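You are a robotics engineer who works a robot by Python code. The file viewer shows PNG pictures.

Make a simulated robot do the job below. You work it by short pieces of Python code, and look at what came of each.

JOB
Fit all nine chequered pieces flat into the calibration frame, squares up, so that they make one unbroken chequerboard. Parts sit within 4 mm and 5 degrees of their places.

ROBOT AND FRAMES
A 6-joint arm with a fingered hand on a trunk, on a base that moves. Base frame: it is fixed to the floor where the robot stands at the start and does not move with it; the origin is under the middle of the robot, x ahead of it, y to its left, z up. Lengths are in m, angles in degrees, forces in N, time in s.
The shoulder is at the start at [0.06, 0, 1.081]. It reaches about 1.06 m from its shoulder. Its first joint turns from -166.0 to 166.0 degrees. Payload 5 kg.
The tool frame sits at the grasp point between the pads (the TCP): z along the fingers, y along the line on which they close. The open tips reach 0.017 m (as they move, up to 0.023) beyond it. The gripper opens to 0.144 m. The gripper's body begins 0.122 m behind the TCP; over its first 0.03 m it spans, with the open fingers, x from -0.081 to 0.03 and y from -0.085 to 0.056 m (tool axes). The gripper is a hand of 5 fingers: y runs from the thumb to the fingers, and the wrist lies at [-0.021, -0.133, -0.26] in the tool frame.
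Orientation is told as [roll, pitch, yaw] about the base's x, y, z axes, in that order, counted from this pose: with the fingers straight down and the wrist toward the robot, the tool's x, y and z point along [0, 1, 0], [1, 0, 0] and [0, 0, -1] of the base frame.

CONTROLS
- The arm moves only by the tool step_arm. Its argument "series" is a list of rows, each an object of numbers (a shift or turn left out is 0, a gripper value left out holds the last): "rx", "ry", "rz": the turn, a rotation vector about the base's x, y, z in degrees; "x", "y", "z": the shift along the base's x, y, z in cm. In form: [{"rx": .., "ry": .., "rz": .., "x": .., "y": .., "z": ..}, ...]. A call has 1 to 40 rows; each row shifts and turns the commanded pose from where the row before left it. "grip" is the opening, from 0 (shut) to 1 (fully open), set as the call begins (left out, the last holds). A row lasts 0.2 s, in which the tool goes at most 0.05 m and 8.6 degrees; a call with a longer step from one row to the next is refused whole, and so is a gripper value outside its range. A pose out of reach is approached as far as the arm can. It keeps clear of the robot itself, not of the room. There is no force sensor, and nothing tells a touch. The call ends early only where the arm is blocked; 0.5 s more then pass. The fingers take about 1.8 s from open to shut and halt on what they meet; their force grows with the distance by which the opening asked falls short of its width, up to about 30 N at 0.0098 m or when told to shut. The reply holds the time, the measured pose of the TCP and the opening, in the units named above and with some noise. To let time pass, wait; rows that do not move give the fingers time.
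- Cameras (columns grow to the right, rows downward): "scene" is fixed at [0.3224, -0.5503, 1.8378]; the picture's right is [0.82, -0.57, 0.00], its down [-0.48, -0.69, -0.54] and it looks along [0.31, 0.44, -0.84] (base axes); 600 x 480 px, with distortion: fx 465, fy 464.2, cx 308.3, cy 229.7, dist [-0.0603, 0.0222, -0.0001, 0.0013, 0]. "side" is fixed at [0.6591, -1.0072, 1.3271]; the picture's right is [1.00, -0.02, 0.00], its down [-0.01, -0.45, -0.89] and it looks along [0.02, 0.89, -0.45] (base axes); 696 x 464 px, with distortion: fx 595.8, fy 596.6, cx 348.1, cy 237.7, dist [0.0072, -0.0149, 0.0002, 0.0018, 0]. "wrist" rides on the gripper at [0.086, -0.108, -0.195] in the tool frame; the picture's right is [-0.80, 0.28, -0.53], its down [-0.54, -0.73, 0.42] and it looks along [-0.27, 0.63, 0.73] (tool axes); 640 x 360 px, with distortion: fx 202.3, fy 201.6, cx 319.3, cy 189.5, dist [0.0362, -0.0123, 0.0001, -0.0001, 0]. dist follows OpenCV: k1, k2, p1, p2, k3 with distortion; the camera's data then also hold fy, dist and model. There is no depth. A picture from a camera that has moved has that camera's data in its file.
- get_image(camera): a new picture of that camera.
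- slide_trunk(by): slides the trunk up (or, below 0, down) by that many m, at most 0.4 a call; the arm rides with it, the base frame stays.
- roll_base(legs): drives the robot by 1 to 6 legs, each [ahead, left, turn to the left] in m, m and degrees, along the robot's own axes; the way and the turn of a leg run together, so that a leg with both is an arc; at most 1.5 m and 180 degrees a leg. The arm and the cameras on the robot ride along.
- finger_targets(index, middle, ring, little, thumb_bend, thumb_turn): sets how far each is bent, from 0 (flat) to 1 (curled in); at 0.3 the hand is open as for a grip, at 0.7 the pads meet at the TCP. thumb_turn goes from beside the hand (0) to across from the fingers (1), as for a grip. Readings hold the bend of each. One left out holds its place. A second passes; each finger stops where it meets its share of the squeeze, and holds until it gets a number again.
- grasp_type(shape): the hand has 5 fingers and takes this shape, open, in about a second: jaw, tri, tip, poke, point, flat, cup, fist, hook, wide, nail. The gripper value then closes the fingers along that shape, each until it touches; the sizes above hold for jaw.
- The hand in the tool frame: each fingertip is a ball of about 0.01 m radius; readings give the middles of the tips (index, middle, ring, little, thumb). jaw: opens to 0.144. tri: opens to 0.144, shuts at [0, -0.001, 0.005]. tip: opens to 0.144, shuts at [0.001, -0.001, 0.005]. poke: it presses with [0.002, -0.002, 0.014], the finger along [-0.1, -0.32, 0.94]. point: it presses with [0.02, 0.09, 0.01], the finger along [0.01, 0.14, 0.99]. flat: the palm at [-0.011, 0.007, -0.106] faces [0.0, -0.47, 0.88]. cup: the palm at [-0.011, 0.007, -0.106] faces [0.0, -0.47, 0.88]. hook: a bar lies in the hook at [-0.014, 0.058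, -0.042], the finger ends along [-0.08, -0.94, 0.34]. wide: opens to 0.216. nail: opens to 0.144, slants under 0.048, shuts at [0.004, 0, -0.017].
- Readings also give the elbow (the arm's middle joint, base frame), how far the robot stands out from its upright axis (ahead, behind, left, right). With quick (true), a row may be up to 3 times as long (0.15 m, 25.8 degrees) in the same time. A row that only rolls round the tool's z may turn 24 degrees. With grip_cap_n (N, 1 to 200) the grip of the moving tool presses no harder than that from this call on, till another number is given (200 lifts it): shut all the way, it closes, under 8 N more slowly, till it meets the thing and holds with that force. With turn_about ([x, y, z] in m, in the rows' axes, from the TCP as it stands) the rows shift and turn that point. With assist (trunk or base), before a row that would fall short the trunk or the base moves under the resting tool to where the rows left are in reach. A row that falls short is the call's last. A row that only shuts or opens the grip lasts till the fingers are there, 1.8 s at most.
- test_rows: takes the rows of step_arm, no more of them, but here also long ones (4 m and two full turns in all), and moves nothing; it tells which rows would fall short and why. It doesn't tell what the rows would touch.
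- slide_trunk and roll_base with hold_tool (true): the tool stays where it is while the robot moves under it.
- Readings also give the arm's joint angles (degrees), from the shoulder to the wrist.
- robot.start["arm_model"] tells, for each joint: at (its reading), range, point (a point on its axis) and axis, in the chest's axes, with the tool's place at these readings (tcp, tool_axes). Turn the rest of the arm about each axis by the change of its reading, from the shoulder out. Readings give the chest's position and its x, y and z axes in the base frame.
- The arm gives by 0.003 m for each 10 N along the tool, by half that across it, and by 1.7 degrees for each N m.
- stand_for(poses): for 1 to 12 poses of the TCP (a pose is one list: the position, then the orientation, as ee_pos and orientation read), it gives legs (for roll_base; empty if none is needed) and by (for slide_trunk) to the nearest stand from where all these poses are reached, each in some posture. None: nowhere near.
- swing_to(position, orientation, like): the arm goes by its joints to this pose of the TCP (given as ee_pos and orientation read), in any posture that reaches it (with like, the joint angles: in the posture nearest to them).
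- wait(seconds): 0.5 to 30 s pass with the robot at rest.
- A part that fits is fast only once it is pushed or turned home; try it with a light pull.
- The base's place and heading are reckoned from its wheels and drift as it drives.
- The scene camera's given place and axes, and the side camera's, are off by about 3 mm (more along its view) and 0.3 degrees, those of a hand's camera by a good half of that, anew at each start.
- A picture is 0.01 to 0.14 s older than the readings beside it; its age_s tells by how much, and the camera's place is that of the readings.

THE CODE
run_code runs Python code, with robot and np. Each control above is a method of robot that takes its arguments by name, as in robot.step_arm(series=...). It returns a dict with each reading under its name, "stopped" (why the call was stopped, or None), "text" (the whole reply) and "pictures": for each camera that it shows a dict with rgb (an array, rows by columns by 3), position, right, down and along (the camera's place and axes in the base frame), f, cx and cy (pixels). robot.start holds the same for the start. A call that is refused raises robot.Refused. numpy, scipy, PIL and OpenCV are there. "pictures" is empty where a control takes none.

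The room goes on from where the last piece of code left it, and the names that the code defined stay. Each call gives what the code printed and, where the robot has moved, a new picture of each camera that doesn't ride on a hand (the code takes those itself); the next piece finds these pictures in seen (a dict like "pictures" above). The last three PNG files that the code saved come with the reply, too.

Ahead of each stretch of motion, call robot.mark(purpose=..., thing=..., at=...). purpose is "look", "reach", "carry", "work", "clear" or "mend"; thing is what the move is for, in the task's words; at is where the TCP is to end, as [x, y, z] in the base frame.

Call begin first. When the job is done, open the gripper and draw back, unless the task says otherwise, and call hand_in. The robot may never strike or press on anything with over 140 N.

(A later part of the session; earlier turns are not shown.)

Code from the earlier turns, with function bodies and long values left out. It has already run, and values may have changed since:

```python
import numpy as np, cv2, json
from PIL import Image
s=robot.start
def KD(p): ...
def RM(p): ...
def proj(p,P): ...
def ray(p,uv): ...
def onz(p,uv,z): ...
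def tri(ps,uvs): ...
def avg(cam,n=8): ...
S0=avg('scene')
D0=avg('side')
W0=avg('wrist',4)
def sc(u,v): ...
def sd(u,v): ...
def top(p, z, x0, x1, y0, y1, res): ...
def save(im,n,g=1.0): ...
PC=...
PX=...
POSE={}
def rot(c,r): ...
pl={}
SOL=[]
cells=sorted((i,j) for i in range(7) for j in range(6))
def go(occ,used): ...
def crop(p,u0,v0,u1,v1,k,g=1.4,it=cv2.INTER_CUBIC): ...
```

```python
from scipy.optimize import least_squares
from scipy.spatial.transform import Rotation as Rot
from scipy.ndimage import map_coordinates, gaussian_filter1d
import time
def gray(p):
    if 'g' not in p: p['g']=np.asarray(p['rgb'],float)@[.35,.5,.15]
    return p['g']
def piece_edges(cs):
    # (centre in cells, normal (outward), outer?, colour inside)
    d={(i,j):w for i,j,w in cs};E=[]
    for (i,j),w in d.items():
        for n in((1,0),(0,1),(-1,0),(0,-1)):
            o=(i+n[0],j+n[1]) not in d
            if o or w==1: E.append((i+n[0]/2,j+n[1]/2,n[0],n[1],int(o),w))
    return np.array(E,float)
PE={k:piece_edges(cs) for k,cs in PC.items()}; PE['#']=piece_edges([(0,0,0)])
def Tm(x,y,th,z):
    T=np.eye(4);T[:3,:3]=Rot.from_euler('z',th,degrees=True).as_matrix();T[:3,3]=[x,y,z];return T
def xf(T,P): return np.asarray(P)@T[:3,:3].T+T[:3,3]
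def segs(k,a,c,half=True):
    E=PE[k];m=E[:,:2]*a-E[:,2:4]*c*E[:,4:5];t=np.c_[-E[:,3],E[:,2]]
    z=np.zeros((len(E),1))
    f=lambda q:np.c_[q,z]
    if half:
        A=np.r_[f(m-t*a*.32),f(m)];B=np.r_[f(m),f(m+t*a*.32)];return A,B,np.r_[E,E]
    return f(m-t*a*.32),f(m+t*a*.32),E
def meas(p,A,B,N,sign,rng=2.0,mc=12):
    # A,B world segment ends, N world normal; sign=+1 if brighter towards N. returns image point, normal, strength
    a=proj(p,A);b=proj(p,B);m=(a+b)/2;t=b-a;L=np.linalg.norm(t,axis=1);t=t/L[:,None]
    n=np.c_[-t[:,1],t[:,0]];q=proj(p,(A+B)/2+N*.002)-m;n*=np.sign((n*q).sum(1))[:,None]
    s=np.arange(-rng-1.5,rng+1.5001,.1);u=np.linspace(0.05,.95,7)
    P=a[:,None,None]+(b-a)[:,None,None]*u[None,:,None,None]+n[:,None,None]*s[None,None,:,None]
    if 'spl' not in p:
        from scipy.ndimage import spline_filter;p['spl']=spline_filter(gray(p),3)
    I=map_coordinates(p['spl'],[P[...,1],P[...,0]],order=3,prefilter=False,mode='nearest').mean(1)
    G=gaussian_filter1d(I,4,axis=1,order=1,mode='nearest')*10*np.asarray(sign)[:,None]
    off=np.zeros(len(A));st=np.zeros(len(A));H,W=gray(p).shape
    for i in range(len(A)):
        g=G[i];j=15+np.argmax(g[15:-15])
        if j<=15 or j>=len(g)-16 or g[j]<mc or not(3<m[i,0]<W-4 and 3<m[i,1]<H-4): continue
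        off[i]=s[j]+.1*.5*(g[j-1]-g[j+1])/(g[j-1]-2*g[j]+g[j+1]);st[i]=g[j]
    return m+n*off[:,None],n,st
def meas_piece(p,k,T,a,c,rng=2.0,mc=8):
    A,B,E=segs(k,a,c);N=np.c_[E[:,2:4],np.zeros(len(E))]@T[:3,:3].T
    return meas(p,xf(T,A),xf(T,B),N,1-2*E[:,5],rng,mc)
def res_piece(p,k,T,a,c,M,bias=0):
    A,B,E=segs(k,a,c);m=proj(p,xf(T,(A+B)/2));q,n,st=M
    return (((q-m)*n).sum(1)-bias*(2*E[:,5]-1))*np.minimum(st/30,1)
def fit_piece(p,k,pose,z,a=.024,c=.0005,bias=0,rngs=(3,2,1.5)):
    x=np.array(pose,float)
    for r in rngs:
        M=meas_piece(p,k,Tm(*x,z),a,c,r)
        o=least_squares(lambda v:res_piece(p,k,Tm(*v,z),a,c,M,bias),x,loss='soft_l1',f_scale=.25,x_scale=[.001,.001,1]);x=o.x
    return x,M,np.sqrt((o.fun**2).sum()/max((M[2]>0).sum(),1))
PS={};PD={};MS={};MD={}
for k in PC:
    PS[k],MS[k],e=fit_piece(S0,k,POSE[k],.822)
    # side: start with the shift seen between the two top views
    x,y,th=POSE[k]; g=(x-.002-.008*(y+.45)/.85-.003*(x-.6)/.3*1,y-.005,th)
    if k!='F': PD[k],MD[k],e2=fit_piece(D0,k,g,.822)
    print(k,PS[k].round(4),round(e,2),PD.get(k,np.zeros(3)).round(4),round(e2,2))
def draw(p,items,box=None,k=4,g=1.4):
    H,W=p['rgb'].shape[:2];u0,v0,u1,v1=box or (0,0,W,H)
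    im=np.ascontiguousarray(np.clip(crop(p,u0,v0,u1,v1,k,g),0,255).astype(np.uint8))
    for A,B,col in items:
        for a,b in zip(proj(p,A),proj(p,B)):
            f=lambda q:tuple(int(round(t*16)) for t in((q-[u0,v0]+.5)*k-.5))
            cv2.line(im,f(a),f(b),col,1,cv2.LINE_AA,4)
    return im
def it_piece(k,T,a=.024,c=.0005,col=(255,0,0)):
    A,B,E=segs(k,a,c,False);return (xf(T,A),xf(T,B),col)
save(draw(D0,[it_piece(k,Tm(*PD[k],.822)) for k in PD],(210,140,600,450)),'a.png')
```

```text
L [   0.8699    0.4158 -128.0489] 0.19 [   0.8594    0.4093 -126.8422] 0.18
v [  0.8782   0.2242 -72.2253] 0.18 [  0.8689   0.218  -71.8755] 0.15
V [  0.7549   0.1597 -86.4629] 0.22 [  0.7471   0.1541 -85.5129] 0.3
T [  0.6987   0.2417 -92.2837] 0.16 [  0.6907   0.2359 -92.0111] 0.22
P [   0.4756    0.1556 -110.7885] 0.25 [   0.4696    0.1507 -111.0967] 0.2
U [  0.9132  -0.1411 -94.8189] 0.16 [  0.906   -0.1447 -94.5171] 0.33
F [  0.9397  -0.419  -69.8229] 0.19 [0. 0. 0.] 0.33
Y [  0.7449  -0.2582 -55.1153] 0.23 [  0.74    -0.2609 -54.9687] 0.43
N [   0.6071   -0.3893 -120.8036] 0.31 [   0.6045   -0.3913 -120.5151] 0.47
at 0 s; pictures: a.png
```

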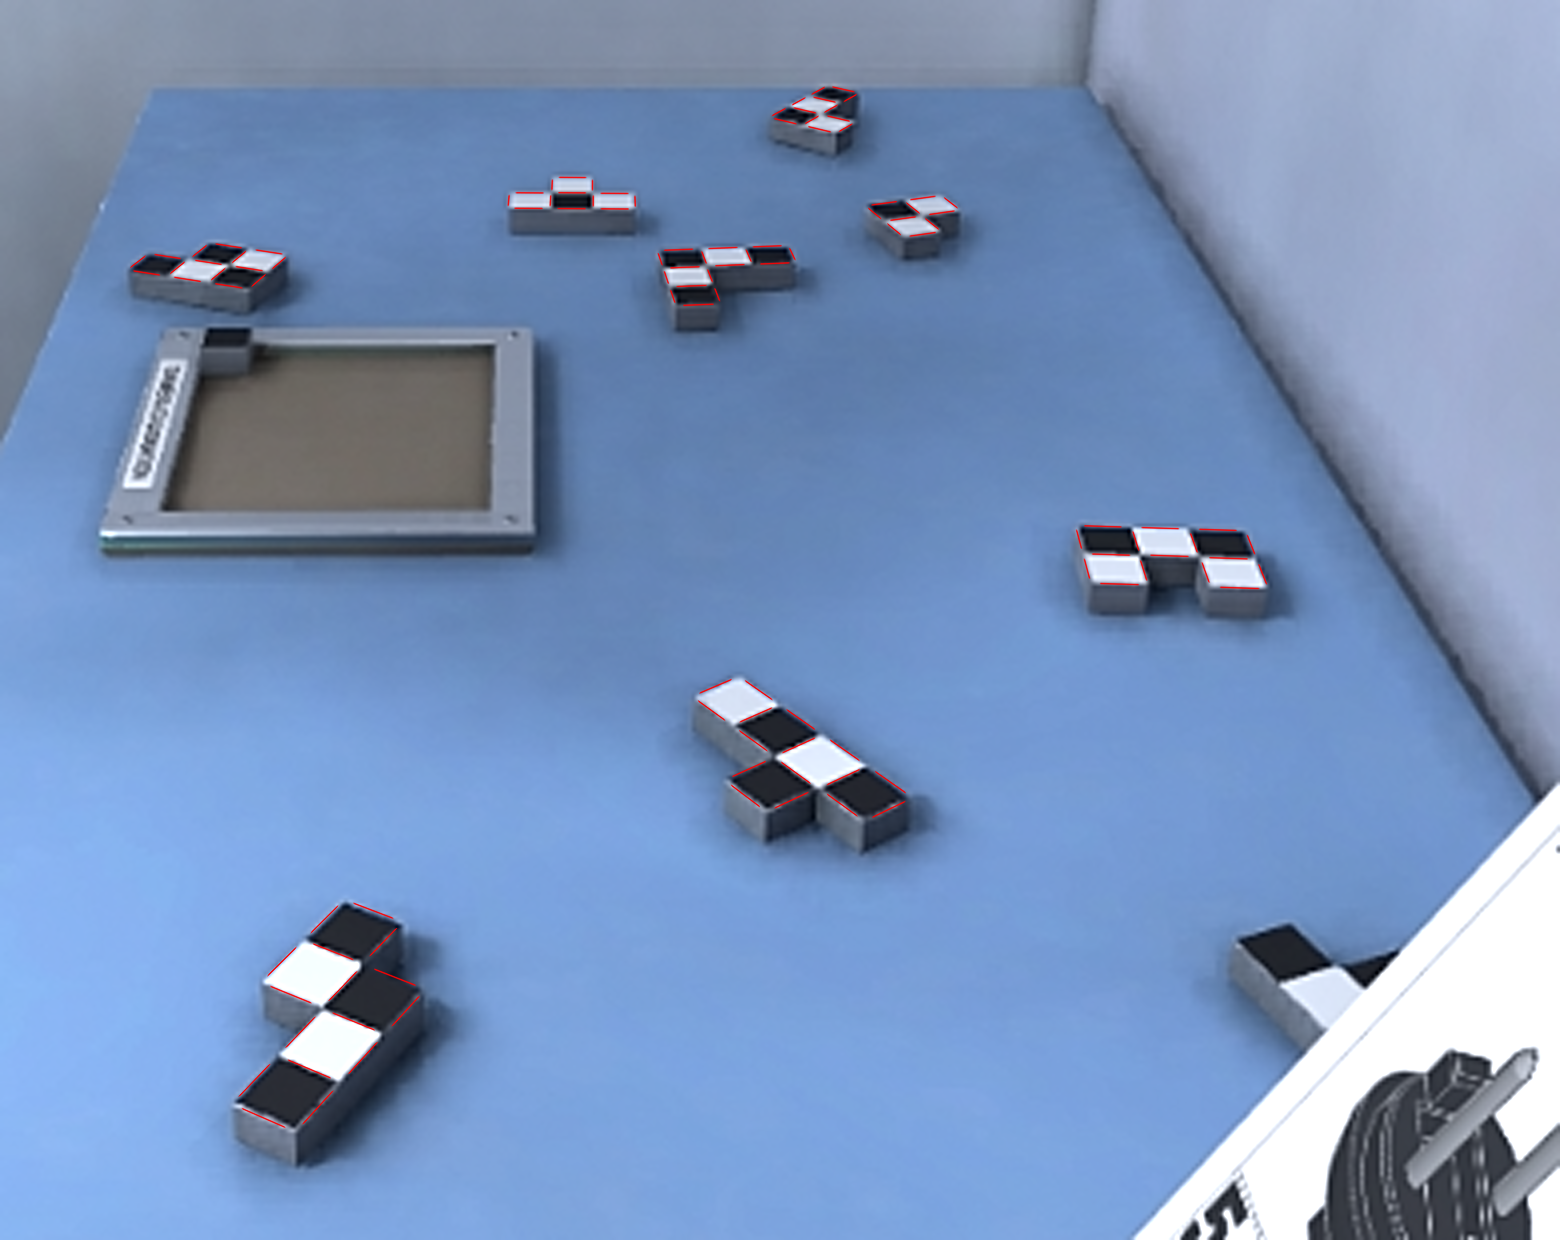

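```python
def cam_adj(p,d):
    q=dict(p);R=RM(p);Rn=R@Rot.from_rotvec(np.radians(d[3:6])).as_matrix().T
    q['position']=p['position']+d[:3];q['right'],q['down'],q['along']=Rn;return q
def cam_adj_local(p,d):
    # correction in the camera's own axes (for the wrist camera)
    q=dict(p);R=RM(p);Rn=Rot.from_rotvec(np.radians(d[3:6])).as_matrix().T@R
    q['position']=p['position']+d[:3]@R;q['right'],q['down'],q['along']=Rn;return q
# frame: local u (7 cells), v (6 cells); centre origin; theta -90 nominal
def fsegs(hu,hv):
    A=[];B=[];N=[]
    for sg in(-1,1):
        for t in np.arange(-3,4)*.022:
            if sg==-1 and t<-.04: continue
            A.append((t-.01,sg*hv,0));B.append((t+.01,sg*hv,0));N.append((0,sg,0))
        for t in (np.arange(6)-2.5)*.022:
            if sg==-1 and t<-.02: continue
            A.append((sg*hu,t-.01,0));B.append((sg*hu,t+.01,0));N.append((sg,0,0))
    return np.array(A),np.array(B),np.array(N,float)
def meas_frame(p,T,hu,hv,rng=2):
    A,B,N=fsegs(hu,hv);return meas(p,xf(T,A),xf(T,B),N@T[:3,:3].T,np.ones(len(A)),rng,6)
def res_frame(p,T,hu,hv,M,dz=.001):
    A,B,N=fsegs(hu,hv);m=xf(T,(A+B)/2);Nw=N@T[:3,:3].T
    far=((m-p['position'])*Nw).sum(1)>0
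    m[:,2]-=far*dz
    q,n,st=M;return ((q-proj(p,m))*n).sum(1)*np.minimum(st/30,1)
for p in(S0,D0,W0): gray(p);meas_frame(p,Tm(.578,-.02,-90,.818),.085,.073)
Mf={'S':meas_frame(S0,Tm(.5795,-.019,-90.5,.818),.085,.073,3),'D':meas_frame(D0,Tm(.575,-.021,-90.5,.818),.085,.073,3),'W':meas_frame(W0,Tm(.578,-.02,-90.5,.818),.085,.073,3)}
MW={}
for k in 'YNUFV':
    x,MW[k],e=fit_piece(W0,k,PS[k]+[-.003,-.002,0],.822);print(k,x.round(4),round(e,2))
save(draw(W0,[it_piece(k,Tm(*PS[k],.822)) for k in PS]+[(xf(Tm(.578,-.02,-90.5,.818),fsegs(.085,.073)[0]),xf(Tm(.578,-.02,-90.5,.818),fsegs(.085,.073)[1]),(255,255,0))],(0,0,380,220)),'a.png')
KS=list(PC)
def unpack(x):
    return dict(dS=x[0:6],dD=x[6:12],dW=x[12:18],a=x[18],c=x[19],zt=x[20],b=x[21:24],fr=x[24:28],hu=x[28],hv=x[29],dz=x[30],fx=x[31:34],P={k:x[34+3*i:37+3*i] for i,k in enumerate(KS)})
x0=np.r_[np.zeros(18),.024,.0005,.822,0,0,0,.578,-.02,-90.5,.818,.085,.073,.001,.518,.052,.826,np.concatenate([PS[k] for k in KS])]
xs=np.r_[[.001]*3,[.1]*3,[.001]*3,[.1]*3,[.001]*3,[.1]*3,.0001,.0001,.001,.1,.1,.1,.001,.001,.1,.001,.001,.001,.001,.001,.001,.001,[.001,.001,1]*9]
Mx={}
def resid(x):
    u=unpack(x);C={'S':cam_adj(S0,u['dS']),'D':cam_adj(D0,u['dD']),'W':cam_adj_local(W0,u['dW'])};r=[]
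    for i,(n,MM) in enumerate((('S',MS),('D',MD),('W',MW))):
        for k,M in MM.items(): r.append(res_piece(C[n],k,Tm(*u['P'][k],u['zt']),u['a'],u['c'],M,u['b'][i])/.25)
        r.append(res_frame(C[n],Tm(*u['fr']),u['hu'],u['hv'],Mf[n],u['dz'])/.35)
        if n in Mx: r.append(res_piece(C[n],'#',Tm(u['fx'][0],u['fx'][1],u['fr'][2],u['fx'][2]),u['a'],u['c'],Mx[n],u['b'][i])/.25)
    r+= [u['dS']/([.003]*3+[.25]*3),u['dD']/([.003]*3+[.25]*3),u['dW']/([.002]*3+[.2]*3),[(u['dz']-.001)/.001],(u['fx']-x0[31:34])/.02]
    return np.concatenate(r)
x=x0
for it in range(3):
    o=least_squares(resid,x,x_scale=xs,loss='soft_l1',f_scale=1.5);x=o.x;u=unpack(x)
    C={'S':cam_adj(S0,u['dS']),'D':cam_adj(D0,u['dD']),'W':cam_adj_local(W0,u['dW'])}
    for n,MM in (('S',MS),('D',MD),('W',MW)):
        for k in MM: MM[k]=meas_piece(C[n],k,Tm(*u['P'][k],u['zt']),u['a'],u['c'],1.5)
        Mf[n]=meas_frame(C[n],Tm(*u['fr']),u['hu'],u['hv'])
        Mx[n]=meas_piece(C[n],'#',Tm(u['fx'][0],u['fx'][1],u['fr'][2],u['fx'][2]),u['a'],u['c'],2.5 if it==0 else 1.5)
np.set_printoptions(precision=4,suppress=True,linewidth=150)
print(o.cost,len(o.fun));
for k,v in u.items(): print(k,v)
sdv=np.sqrt(np.diag(np.linalg.inv(o.jac.T@o.jac)));print(sdv[:34])
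U0=u
```

```text
Y [  0.7333  -0.2511 -55.3183] 0.31
N [   0.5985   -0.3809 -119.999 ] 0.36
U [  0.8974  -0.1348 -94.3307] 0.24
F [  0.9265  -0.408  -69.8758] 0.22
V [  0.7394   0.1596 -86.1562] 0.37
70.12755054688115 764
dS [-0.0012  0.0025 -0.0006 -0.0436  0.0239  0.3234]
dD [ 0.0004 -0.0012 -0.0008 -0.0297 -0.2017 -0.0649]
dW [ 0.0009 -0.0002 -0.0001 -0.0131  0.0077  0.1157]
a 0.024026543368217523
c 0.0010071673060353921
zt 0.8141186342499775
b [0.1083 0.1179 0.1368]
fr [  0.5751  -0.0116 -90.4258   0.8097]
hu 0.0853378370592098
hv 0.0758131474900705
dz 0.001484253640956314
fx [0.519  0.0619 0.8187]
P {'L': array([   0.8659,    0.4268, -127.329 ]), 'v': array([  0.8756,   0.234 , -72.0385]), 'V': array([  0.7521,   0.1684, -86.1092]), 'T': array([  0.6949,   0.2506, -91.9099]), 'P': array([   0.4711,    0.163 , -110.7342]), 'U': array([  0.9133,  -0.1334, -94.5325]), 'F': array([  0.9414,  -0.413 , -69.4143]), 'Y': array([  0.7445,  -0.2523, -55.0288]), 'N': array([   0.6064,   -0.3851, -120.5775])}
[0.0019 0.0021 0.0022 0.1059 0.0905 0.1302 0.0021 0.0025 0.0017 0.0385 0.0362 0.1312 0.0019 0.0016 0.0016 0.0859 0.0816 0.0973 0.0001 0.0001 0.0026
 0.0169 0.0176 0.0213 0.0021 0.0027 0.2287 0.0026 0.0005 0.0003 0.0006 0.0021 0.003  0.0026]
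at 0 s; pictures: a.png
```

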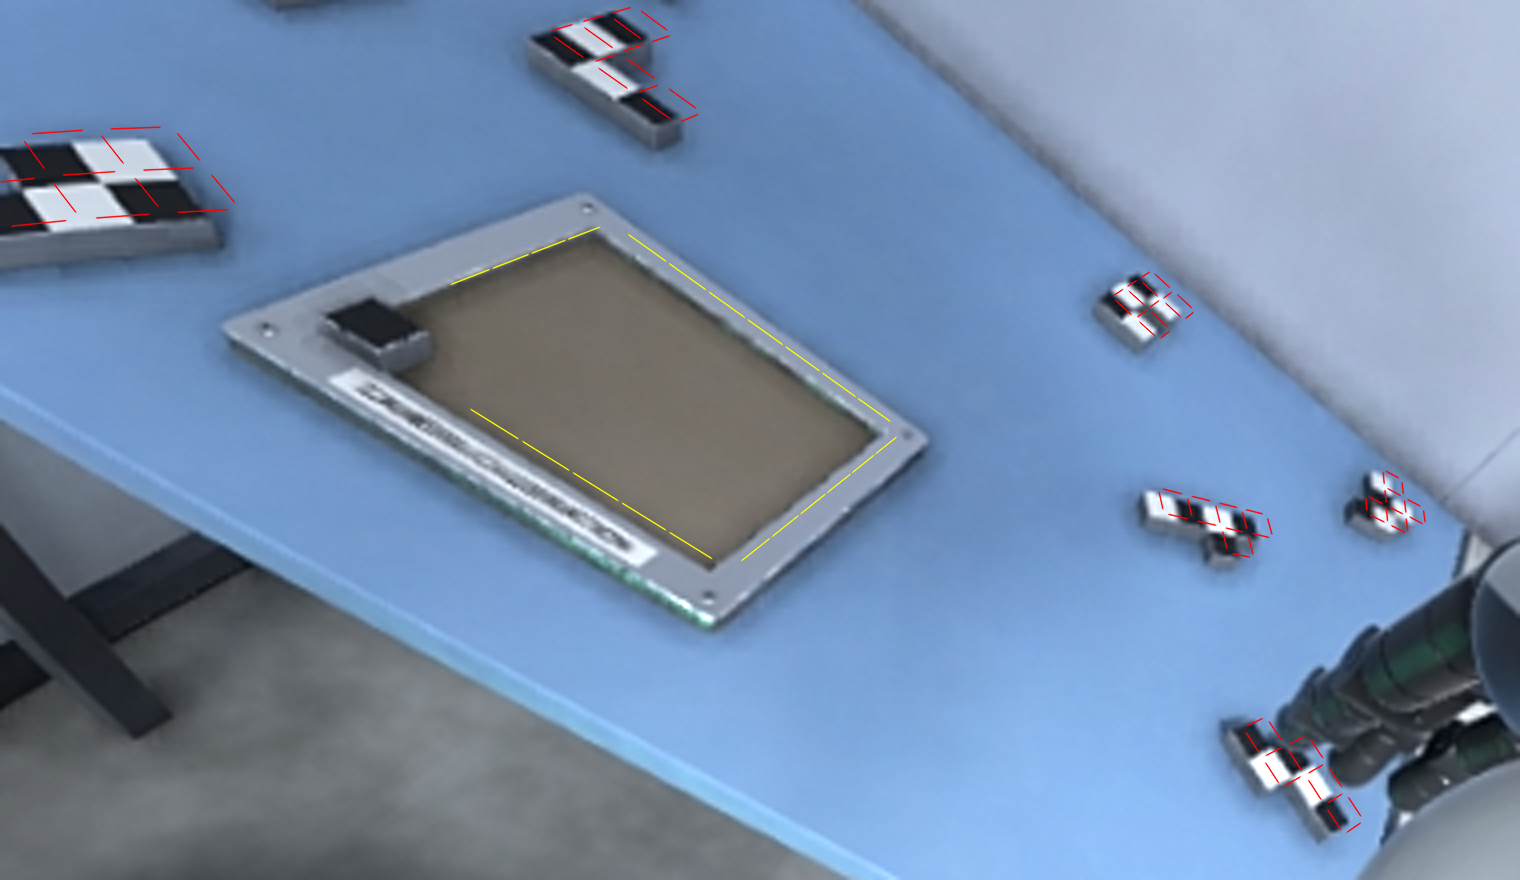

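```python
def it_frame(T,hu,hv):
    A,B,N=fsegs(hu,hv);return (xf(T,A),xf(T,B),(255,255,0))
Mf['W']=meas_frame(C['W'],Tm(.5765,-.0116,-90.4,.8097),.0853,.0735,1.5)
Mf['S']=meas_frame(C['S'],Tm(.5765,-.0116,-90.4,.8097),.0853,.0735,1.2)
Mf['D']=meas_frame(C['D'],Tm(.5765,-.0116,-90.4,.8097),.0853,.0735,1.2)
x[24]=.5765;x[29]=.0735
for k in 'P': MW[k]=meas_piece(C['W'],k,Tm(*u['P'][k],u['zt']),u['a'],u['c'],2)
o=least_squares(resid,x,x_scale=xs,loss='soft_l1',f_scale=1.5);x=o.x;u=U0=unpack(x)
C={'S':cam_adj(S0,u['dS']),'D':cam_adj(D0,u['dD']),'W':cam_adj_local(W0,u['dW'])}
print(o.cost)
for k,v in u.items(): print(k,v)
its=[it_frame(Tm(*u['fr']),u['hu'],u['hv']),it_piece('#',Tm(u['fx'][0],u['fx'][1],u['fr'][2],u['fx'][2]),c=.001)]
save(draw(C['W'],its,(45,40,245,165),7),'a.png')
save(draw(C['D'],its,(228,212,352,286),11),'b.png')
save(draw(C['S'],its,(214,204,332,312),9),'c.png')
```

```text
70.1672274552539
dS [-0.0009  0.0033 -0.0004 -0.1184  0.0751  0.3264]
dD [ 0.0003 -0.0012 -0.0005 -0.0521 -0.1666 -0.0313]
dW [ 0.001   0.      0.     -0.0455  0.0389  0.1115]
a 0.02399709976472159
c 0.001010117889867084
zt 0.8143906729216545
b [0.1083 0.118  0.1391]
fr [  0.5771  -0.0125 -90.426    0.8095]
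hu 0.08509985257819182
hv 0.07291167181262713
dz 0.001130327232888453
fx [0.5182 0.0605 0.8192]
P {'L': array([   0.8644,    0.4247, -127.3251]), 'v': array([  0.8742,   0.2323, -72.0226]), 'V': array([  0.7509,   0.1669, -86.1112]), 'T': array([  0.6937,   0.249 , -91.9141]), 'P': array([   0.4702,    0.1619, -110.8999]), 'U': array([  0.9121,  -0.1344, -94.5326]), 'F': array([  0.9404,  -0.4136, -69.3955]), 'Y': array([  0.7436,  -0.2531, -55.0067]), 'N': array([   0.6057,   -0.3857, -120.5581])}
at 0 s; pictures: a.png, b.png, c.png
```

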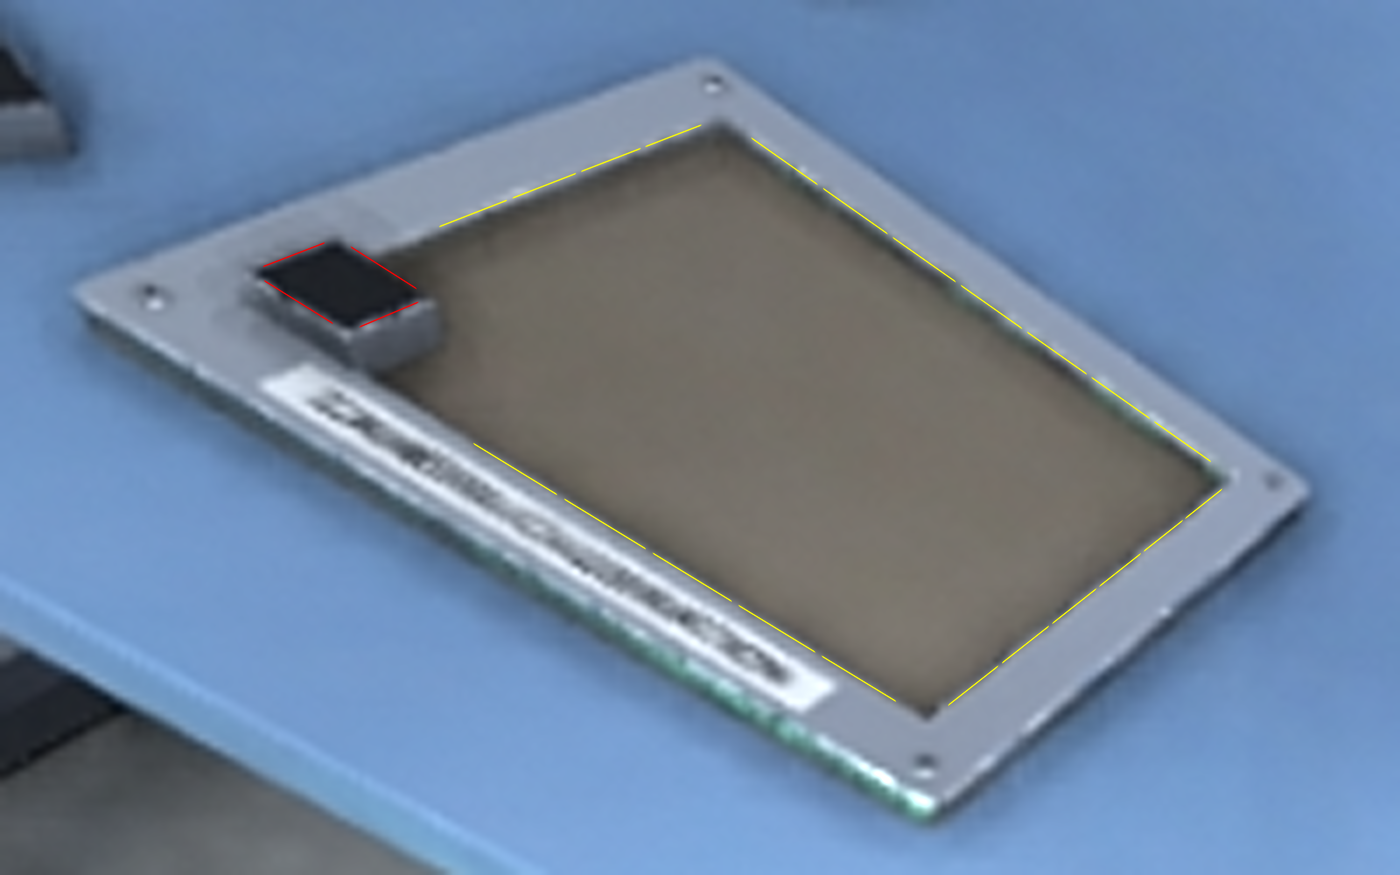

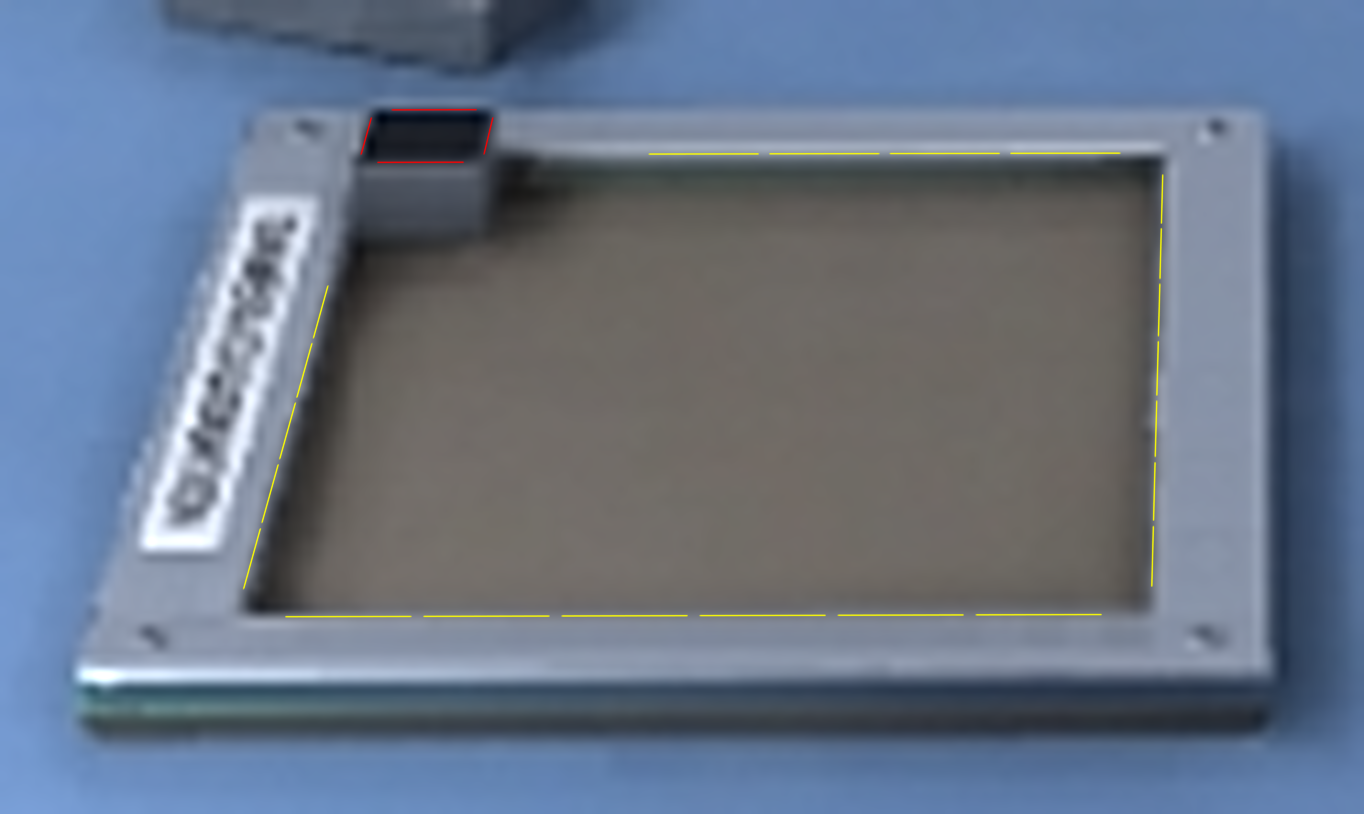

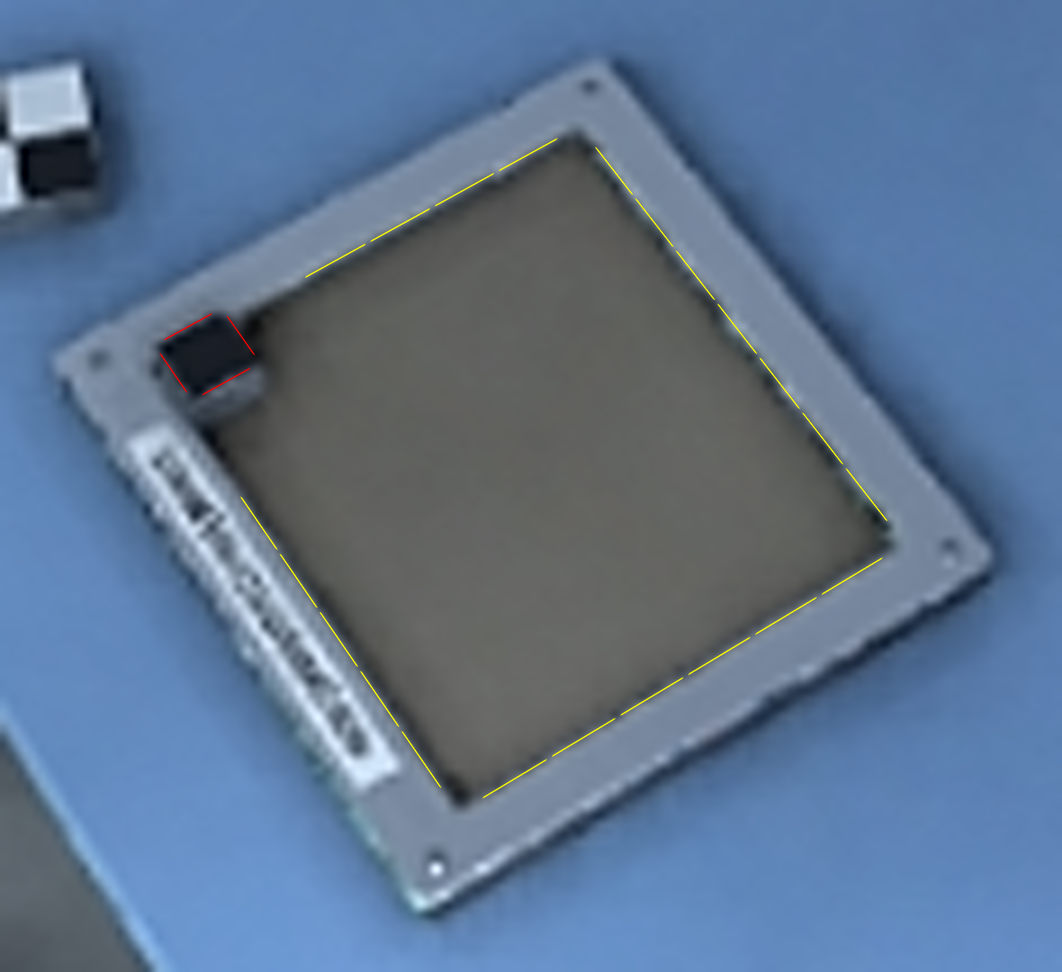

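```python
am=s['arm_model'];JA=np.array(am['at']);JP=np.array(am['point']);JX=np.array(am['axis']);JR=np.array(am['range']);ACT=[0,1,3,4,5,6]
R0=np.array([[0,1,0],[1,0,0],[0,0,-1.]]).T
def Rtool(o): return Rot.from_euler('xyz',o,degrees=True).as_matrix()@R0
def fk(q,pts=False):
    R=np.eye(3);t=np.zeros(3);P=[]
    for i in ACT:
        P.append(R@JP[i]+t)
        Ri=Rot.from_rotvec(JX[i]/np.linalg.norm(JX[i])*np.radians(q[i]-JA[i])).as_matrix()
        t=t+R@(JP[i]-Ri@JP[i]);R=R@Ri
    p=R@am['tcp']+t;Rt=R@np.array(am['tool_axes']).T
    return (p,Rt,P) if pts else (p,Rt)
def ik(p,Rt,q0,chest):
    def f(v):
        q=np.zeros(7);q[ACT]=v;a,b=fk(q)
        return np.r_[(a+chest-p)*1000,np.degrees(Rot.from_matrix(b@Rt.T).as_rotvec())*5]
    o=least_squares(f,np.clip(np.array(q0)[ACT],JR[ACT,0]+.01,JR[ACT,1]-.01),bounds=(JR[ACT,0],JR[ACT,1]),max_nfev=40)
    q=np.zeros(7);q[ACT]=o.x;return q,np.linalg.norm(o.fun)
def ikpath(p,yaw,chest,q0=JA,n=6):
    a,b=fk(q0);a=a+chest;y0=Rot.from_matrix(b@R0.T).as_euler('xyz',degrees=True)[2];q=q0
    for t in np.linspace(0,1,n+1)[1:]:
        q,e=ik(a+(np.array(p)-a)*t,Rtool([0,0,y0+(yaw-y0)*t]),q,chest)
    return q,e
ch=np.array([.15,0,1.08])
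qm,e=ikpath([.72,0,.86],0,ch);print(qm,e)
for nm,p,ys in [('frame near',[.53,0,.83],(-135,-90,0,90,135)),('frame far',[.63,-.05,.83],(-180,-90,0,90,180)),('F',[.935,-.41,.82],(-69,21)),('v',[.88,.23,.82],(-72,18)),('V',[.76,.15,.82],(-86,94)),('P',[.49,.16,.82],(69,-21,159)),('L',[.85,.40,.82],(53,-37)),('U',[.935,-.14,.82],(-5,-95,85)),('N',[.6,-.42,.82],(59,-31)),('Y',[.76,-.28,.82],(35,-55)),('T',[.694,.25,.82],(-2,-92,88))]:
    for y in ys:
        q,e=ikpath(p,y,ch,qm);print(nm,y,q.round(0),round(e,1))
# chest front and base from the pictures
save(crop(S0,0,230,260,480,5,1.3),'a.png');save(crop(D0,0,0,260,464,3,1.3),'b.png')
```

```text
[  3.3245   9.5792   0.     133.0595  77.6921   2.3814 -81.5244] 2.155975531556774e-13
frame near -135 [-16.  15.   0. 139. 164. -62.   9.] 82.4
frame near -90 [-24.   8.   0. 142. 156. -65. -16.] 0.0
frame near 0 [  7.  -1.   0. 147.  28.  11. -40.] 77.4
frame near 90 [  21.   13.    0.  135.   25.   66. -161.] 0.0
frame near 135 [   6.   19.    0.  124.   -2.   78. -172.] 35.2
frame far -180 [ -4.  24.   0. 129. 164. -53.  34.] 178.1
frame far -90 [-12.  17.   0. 128. 150. -63. -26.] 0.0
frame far 0 [  14.    4.    0.  147.  126.   13. -145.] 0.9
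frame far 90 [  23.   26.    0.  115.   19.   73. -159.] 0.0
frame far 180 [  -9.   28.    0.  116.  -30.   73. -172.] 132.3
F -69 [ 24.  62.   0.  53. 156. -52. -99.] 0.0
F 21 [ 38.  84.   0.  12.  12.  79. -90.] 4.1
v -72 [-30.  55.   0.  65. 164. -84. -37.] 15.1
v 18 [-17.  38.   0.  95.   1.  11.  -7.] 0.0
V -86 [-29.  39.   0.  95. 164. -79. -22.] 14.2
V 94 [  -2.   39.    0.   94.   26.   68. -139.] 0.0
P 69 [  -6.    6.    0.  147.   59.   41. -136.] 30.3
P -21 [-52.   5.   0. 147. 131. -48. -41.] 40.9
P 159 [ -21.   21.    0.  124.    1.   77. -172.] 25.5
L 53 [-26.  47.   0.  79.  32.  29. -67.] 0.0
L -37 [-42.  57.   0.  62. 157. -72. -60.] 0.0
U -5 [ 14.  43.   0.  87.  18.  17. -34.] 0.0
U -95 [  0.  59.   0.  58. 164. -84. -45.] 6.9
U 85 [  21.   84.    0.   12.   -2.  114. -144.] 11.7
N 59 [  58.   48.    0.   78.    7.   90. -159.] 0.0
N -31 [  54.   24.    0.  119.   79.   16. -106.] 0.0
Y 35 [  40.   40.    0.   92.   35.   57. -124.] 0.0
Y -55 [ 22.  28.   0. 112. 115. -24. -77.] 0.0
T -2 [-34.  20.   0. 126. 103. -24. -61.] 0.0
T -92 [-41.  36.   0. 102. 164. -76.  -6.] 59.9
T 88 [ -13.   31.    0.  108.   41.   53. -131.] 0.0
at 0 s; pictures: a.png, b.png
```

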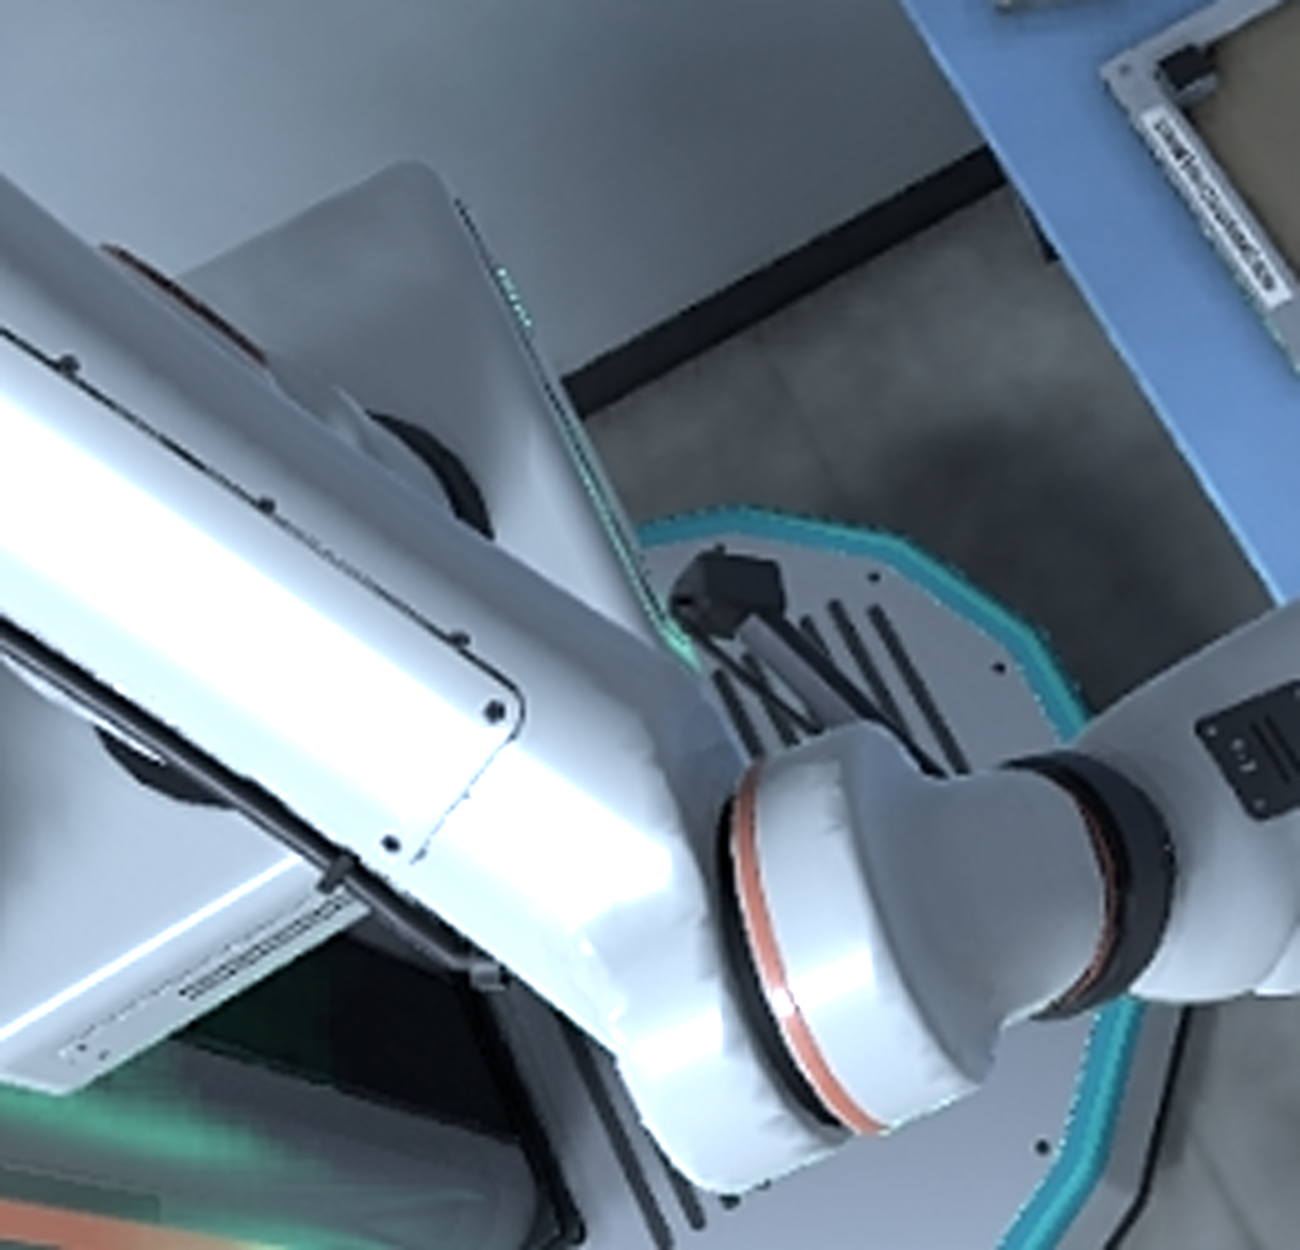

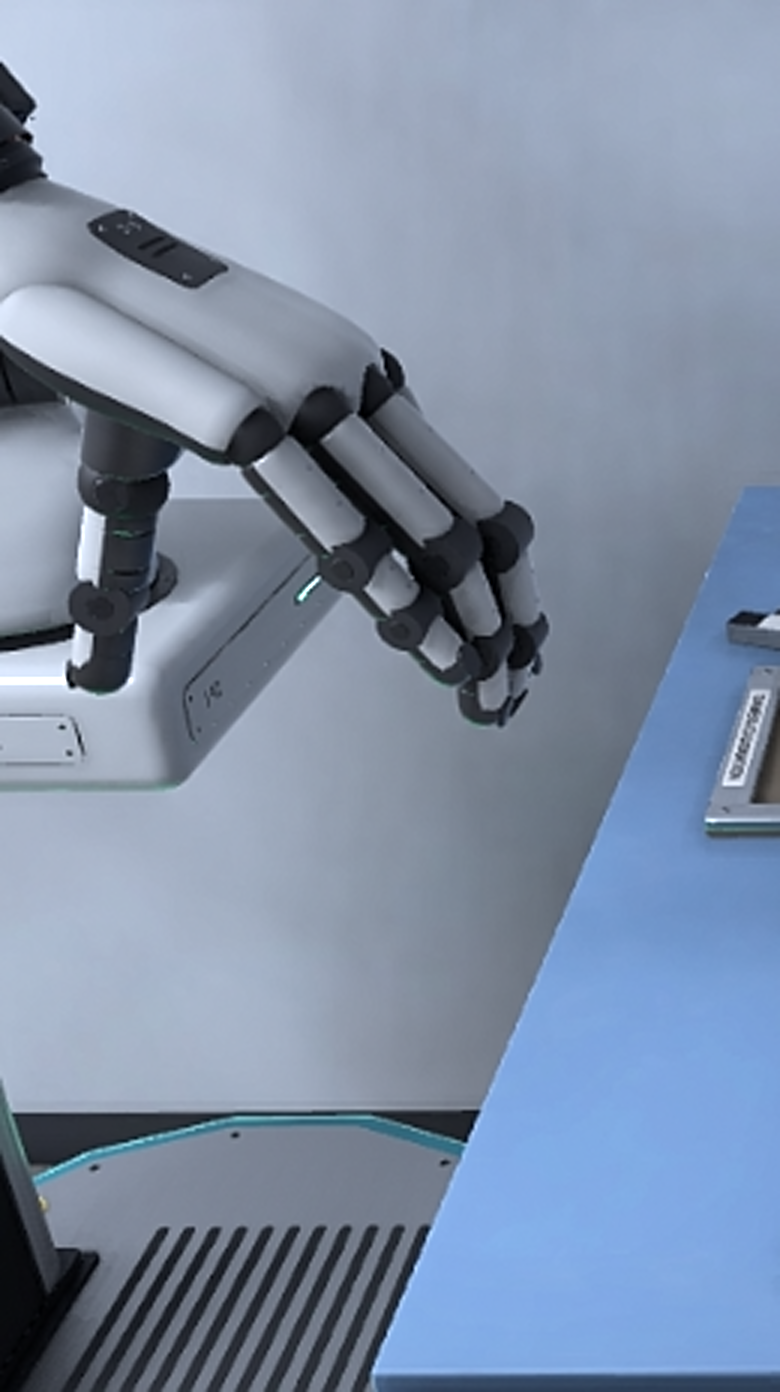

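```python
save(crop(D0,10,170,70,240,14,1.8),'a.png');save(crop(D0,125,170,195,250,12,1.8),'b.png')
rs=[robot.get_image(camera='wrist') for i in range(10)]
print(rs[0].keys())
for r in rs: print(r.get('time'),r.get('ee_pos'),r.get('orientation'),r.get('joint angles'),r['pictures']['wrist']['position'],r['pictures']['wrist']['along'])
print(rs[0]['text'])
print(tri([C['S'],C['D']],[(83,32+230-2),(118,167)]))
```

```text
dict_keys(['stopped', 'text', 'taken', 'pictures'])
None None None None [ 0.2613 -0.2612  1.2162] [ 0.6252 -0.2681 -0.733 ]
None None None None [ 0.2613 -0.2612  1.2162] [ 0.6252 -0.2681 -0.733 ]
None None None None [ 0.2613 -0.2612  1.2162] [ 0.6252 -0.2681 -0.733 ]
None None None None [ 0.2613 -0.2612  1.2162] [ 0.6252 -0.2681 -0.733 ]
None None None None [ 0.2613 -0.2612  1.2162] [ 0.6252 -0.2681 -0.733 ]
None None None None [ 0.2613 -0.2612  1.2162] [ 0.6252 -0.2681 -0.733 ]
None None None None [ 0.2613 -0.2612  1.2162] [ 0.6252 -0.2681 -0.733 ]
None None None None [ 0.2613 -0.2612  1.2162] [ 0.6252 -0.2681 -0.733 ]
None None None None [ 0.2613 -0.2612  1.2162] [ 0.6252 -0.2681 -0.733 ]
None None None None [ 0.2613 -0.2612  1.2162] [ 0.6252 -0.2681 -0.733 ]
taken
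(array([0.1883, 0.1881, 0.8902]), [np.float64(0.008134809873300149), np.float64(0.00813480987330011)])
at 0 s; pictures: a.png, b.png
```

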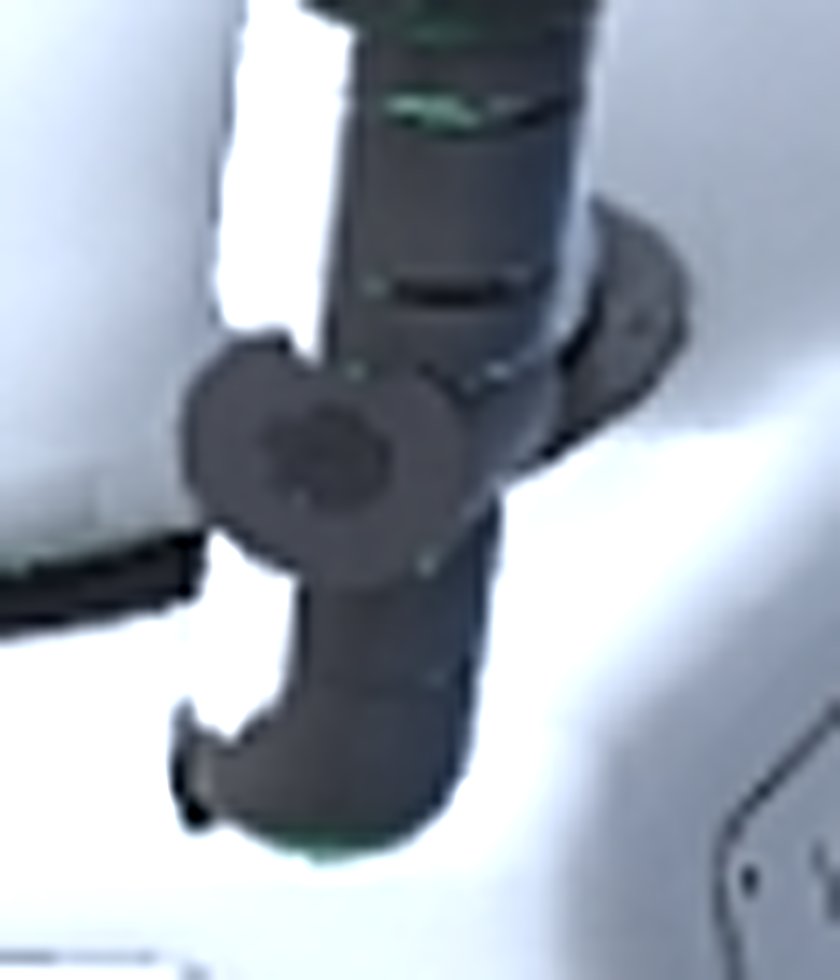

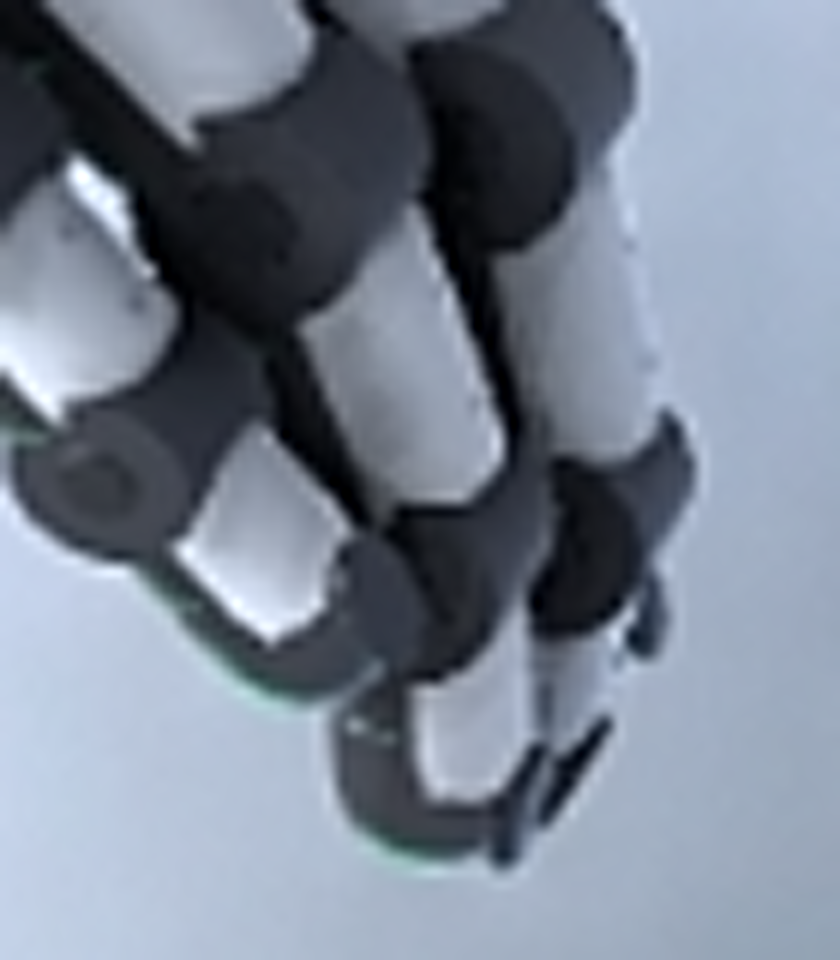

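```python
FRc=np.array(U0['fr'])
TGT={q[0]:q[1:4] for q in SOL[0]}
def target(k,fr=None):
    fr=FRc if fr is None else fr
    r,a,b=TGT[k];T=Tm(fr[0],fr[1],fr[2],0);p=xf(T,[(a-3)*.024,(b-2.5)*.024,0]);return np.array([p[0],p[1],fr[2]+90*r])
def wrap(a): return (a+180)%360-180
# grasp: centre in frame cells, width in cells, place yaw (nominal)
GR={'P':((4.5,.9),2,-90),'v':((.5,.85),2,90),'L':((2.1,1),3,0),'V':((2,2.85),3,90),'F':((3.5,4),2,90),'Y':((1.9,4.5),2,0),'U':((.3,3),3,0),'N':((5.9,1),3,0),'T':((5.5,4),2,90)}
def grasp_poses(k,pose,g=None,fr=None):
    fr=FRc if fr is None else fr
    (i,j),w,yw=g or GR[k];pp=xf(Tm(fr[0],fr[1],fr[2],0),[(i-3)*.024,(j-2.5)*.024,0]);yp=yw+fr[2]+90
    t=target(k,fr);loc=xf(np.linalg.inv(Tm(*t,0)),pp);pk=xf(Tm(*pose,0),loc)
    return pk[:2],wrap(yp-t[2]+pose[2]),pp[:2],yp
for k in GR: print(k,grasp_poses(k,U0['P'][k]))
def ikA(p,yaw,chest):
    Rt=Rtool([0,0,yaw]);w=np.array(p)+Rt@[-.021,-.133,-.26]-chest-[.06,0,0];az=np.degrees(np.arctan2(w[1],w[0]));rel=yaw-az
    q0=[-az,20,0,110,np.clip(-30+rel*.5,-120,40),60,np.clip(-rel*1.5,-160,160)]
    return ik(np.array(p),Rt,q0,chest)
for bx,dz in((.16,-.12),(.17,-.18),(.19,-.2)):
    print('---',bx,dz);ch=np.array([bx,0,1.08+dz])
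    for k in GR:
        a,ya,b,yb=grasp_poses(k,U0['P'][k])
        q1,e1=ikA([*a,.817],ya,ch);q2,e2=ikA([*b,.822],yb,ch)
        print(k,round(ya),q1[ACT].round(0),round(e1,1),'|',round(yb),q2[ACT].round(0),round(e2,1))
```

```text
P (array([0.4991, 0.1637]), np.float64(69.10007721680307), array([ 0.5385, -0.0482]), np.float64(-90.42597234175423))
v (array([0.8813, 0.222 ]), np.float64(-72.02255498196467), array([0.538 , 0.0478]), np.float64(89.57402765824578))
L (array([0.8517, 0.4041]), np.float64(52.674893620372245), array([0.5413, 0.0093]), np.float64(-0.4259723417542176))
V (array([0.7562, 0.1432]), np.float64(-86.11124506019809), array([0.5857, 0.0114]), np.float64(89.57402765824578))
F (array([ 0.9446, -0.4248]), np.float64(-69.39548891251636), array([ 0.6131, -0.0248]), np.float64(89.57402765824578))
Y (array([ 0.7599, -0.2973]), np.float64(34.99329531222989), array([0.6253, 0.0135]), np.float64(-0.4259723417542176))
U (array([ 0.9354, -0.1435]), np.float64(-4.532641185864378), array([0.5896, 0.0522]), np.float64(-0.4259723417542176))
N (array([ 0.5999, -0.438 ]), np.float64(59.44189865319731), array([ 0.5406, -0.0819]), np.float64(-0.4259723417542176))
T (array([0.6941, 0.261 ]), np.float64(88.08591327833938), array([ 0.6127, -0.0728]), np.float64(89.57402765824578))
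--- 0.16 -0.12
P 69 [  -7.  -18.  147.   34.   53. -109.] 12.6 | -90 [-16. -11. 141. -61.  80. 104.] 0.0
v -72 [-30.  48.  60. -67.  99.  80.] 0.0 | 90 [  14.   -5.  135.   18.   78. -148.] 0.0
L 53 [-27.  38.  77.  18.  40. -55.] 0.0 | 0 [  3. -26. 147.  -5.  33. -15.] 51.0
V -86 [-28.  28.  92. -62.  94.  99.] 0.0 | 90 [  18.    4.  125.   15.   81. -150.] 0.0
F -69 [ 25.  57.  45. -48.  64.  40.] 0.0 | 90 [  21.    9.  119.   12.   84. -153.] 0.0
Y 35 [  41.   31.   89.   24.   69. -118.] 0.0 | 0 [  2. -18. 147.  -1.  16.  -8.] 0.0
U -5 [ 15.  32.  86.   7.  30. -29.] 0.0 | 0 [ -8. -21. 147. -20.  24.  13.] 20.4
N 59 [  60.   41.   72.   -2.  106. -160.] 0.0 | 0 [ 28. -23. 147.  23.  37. -63.] 35.9
T 88 [ -14.   19.  107.   29.   62. -119.] 0.0 | 90 [  27.   12.  115.    8.   89. -158.] 0.0
--- 0.17 -0.18
P 69 [  -7.  -30.  146.   26.   61. -102.] 0.0 | -90 [-16. -19. 138. -63.  91.  94.] 0.0
v -72 [-30.  44.  59. -69. 105.  74.] 0.0 | 90 [  15.  -12.  132.   11.   88. -145.] 0.0
L 53 [-27.  33.  76.  12.  46. -52.] 0.0 | 0 [  3. -38. 147.  -9.  44. -17.] 30.4
V -86 [-29.  23.  91. -65. 102.  92.] 0.0 | 90 [  18.   -3.  123.   10.   90. -149.] 0.0
F -69 [ 25.  53.  43. -48.  69.  35.] 0.0 | 90 [  21.    3.  117.    7.   93. -152.] 0.0
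Y 35 [  42.   26.   87.   19.   76. -116.] 0.0 | 0 [  2. -26. 143.  -6.  30. -10.] 0.0
U -5 [ 15.  27.  85.   3.  37. -28.] 0.0 | 0 [ -8. -32. 147. -19.  34.   7.] 3.4
N 59 [  60.   37.   70.   -6.  114. -161.] 0.0 | 0 [ 30. -35. 147.  15.  47. -58.] 16.5
T 88 [ -15.   13.  105.   24.   68. -114.] 0.0 | 90 [  27.    6.  113.    3.   97. -158.] 0.0
--- 0.19 -0.2
P 69 [ -8. -35. 147.  22.  65. -98.] 0.0 | -90 [-17. -24. 139. -65.  96.  90.] 0.0
v -72 [-31.  40.  63. -70. 106.  74.] 0.0 | 90 [  16.  -17.  133.    9.   93. -146.] 0.0
L 53 [-28.  29.  79.  11.  46. -51.] 0.0 | 0 [  4. -44. 147. -11.  51. -19.] 29.6
V -86 [-30.  20.  93. -66. 104.  91.] 0.0 | 90 [  19.   -7.  125.    7.   94. -149.] 0.0
F -69 [ 26.  48.  50. -48.  68.  35.] 0.0 | 90 [  23.   -1.  118.    5.   97. -153.] 0.0
Y 35 [  43.   23.   89.   18.   78. -117.] 0.0 | 0 [  2. -32. 144.  -8.  36. -12.] 0.0
U -5 [ 16.  23.  88.   3.  38. -29.] 0.0 | 0 [ -9. -38. 147. -20.  41.   4.] 4.7
N 59 [  62.   35.   71.   -8.  117. -163.] 0.0 | 0 [ 33. -40. 147.  12.  54. -61.] 15.5
T 88 [ -15.    9.  107.   23.   69. -113.] 0.0 | 90 [  28.    2.  115.    1.  101. -159.] 0.0
at 0 s; pictures: none, as the robot has not moved
```

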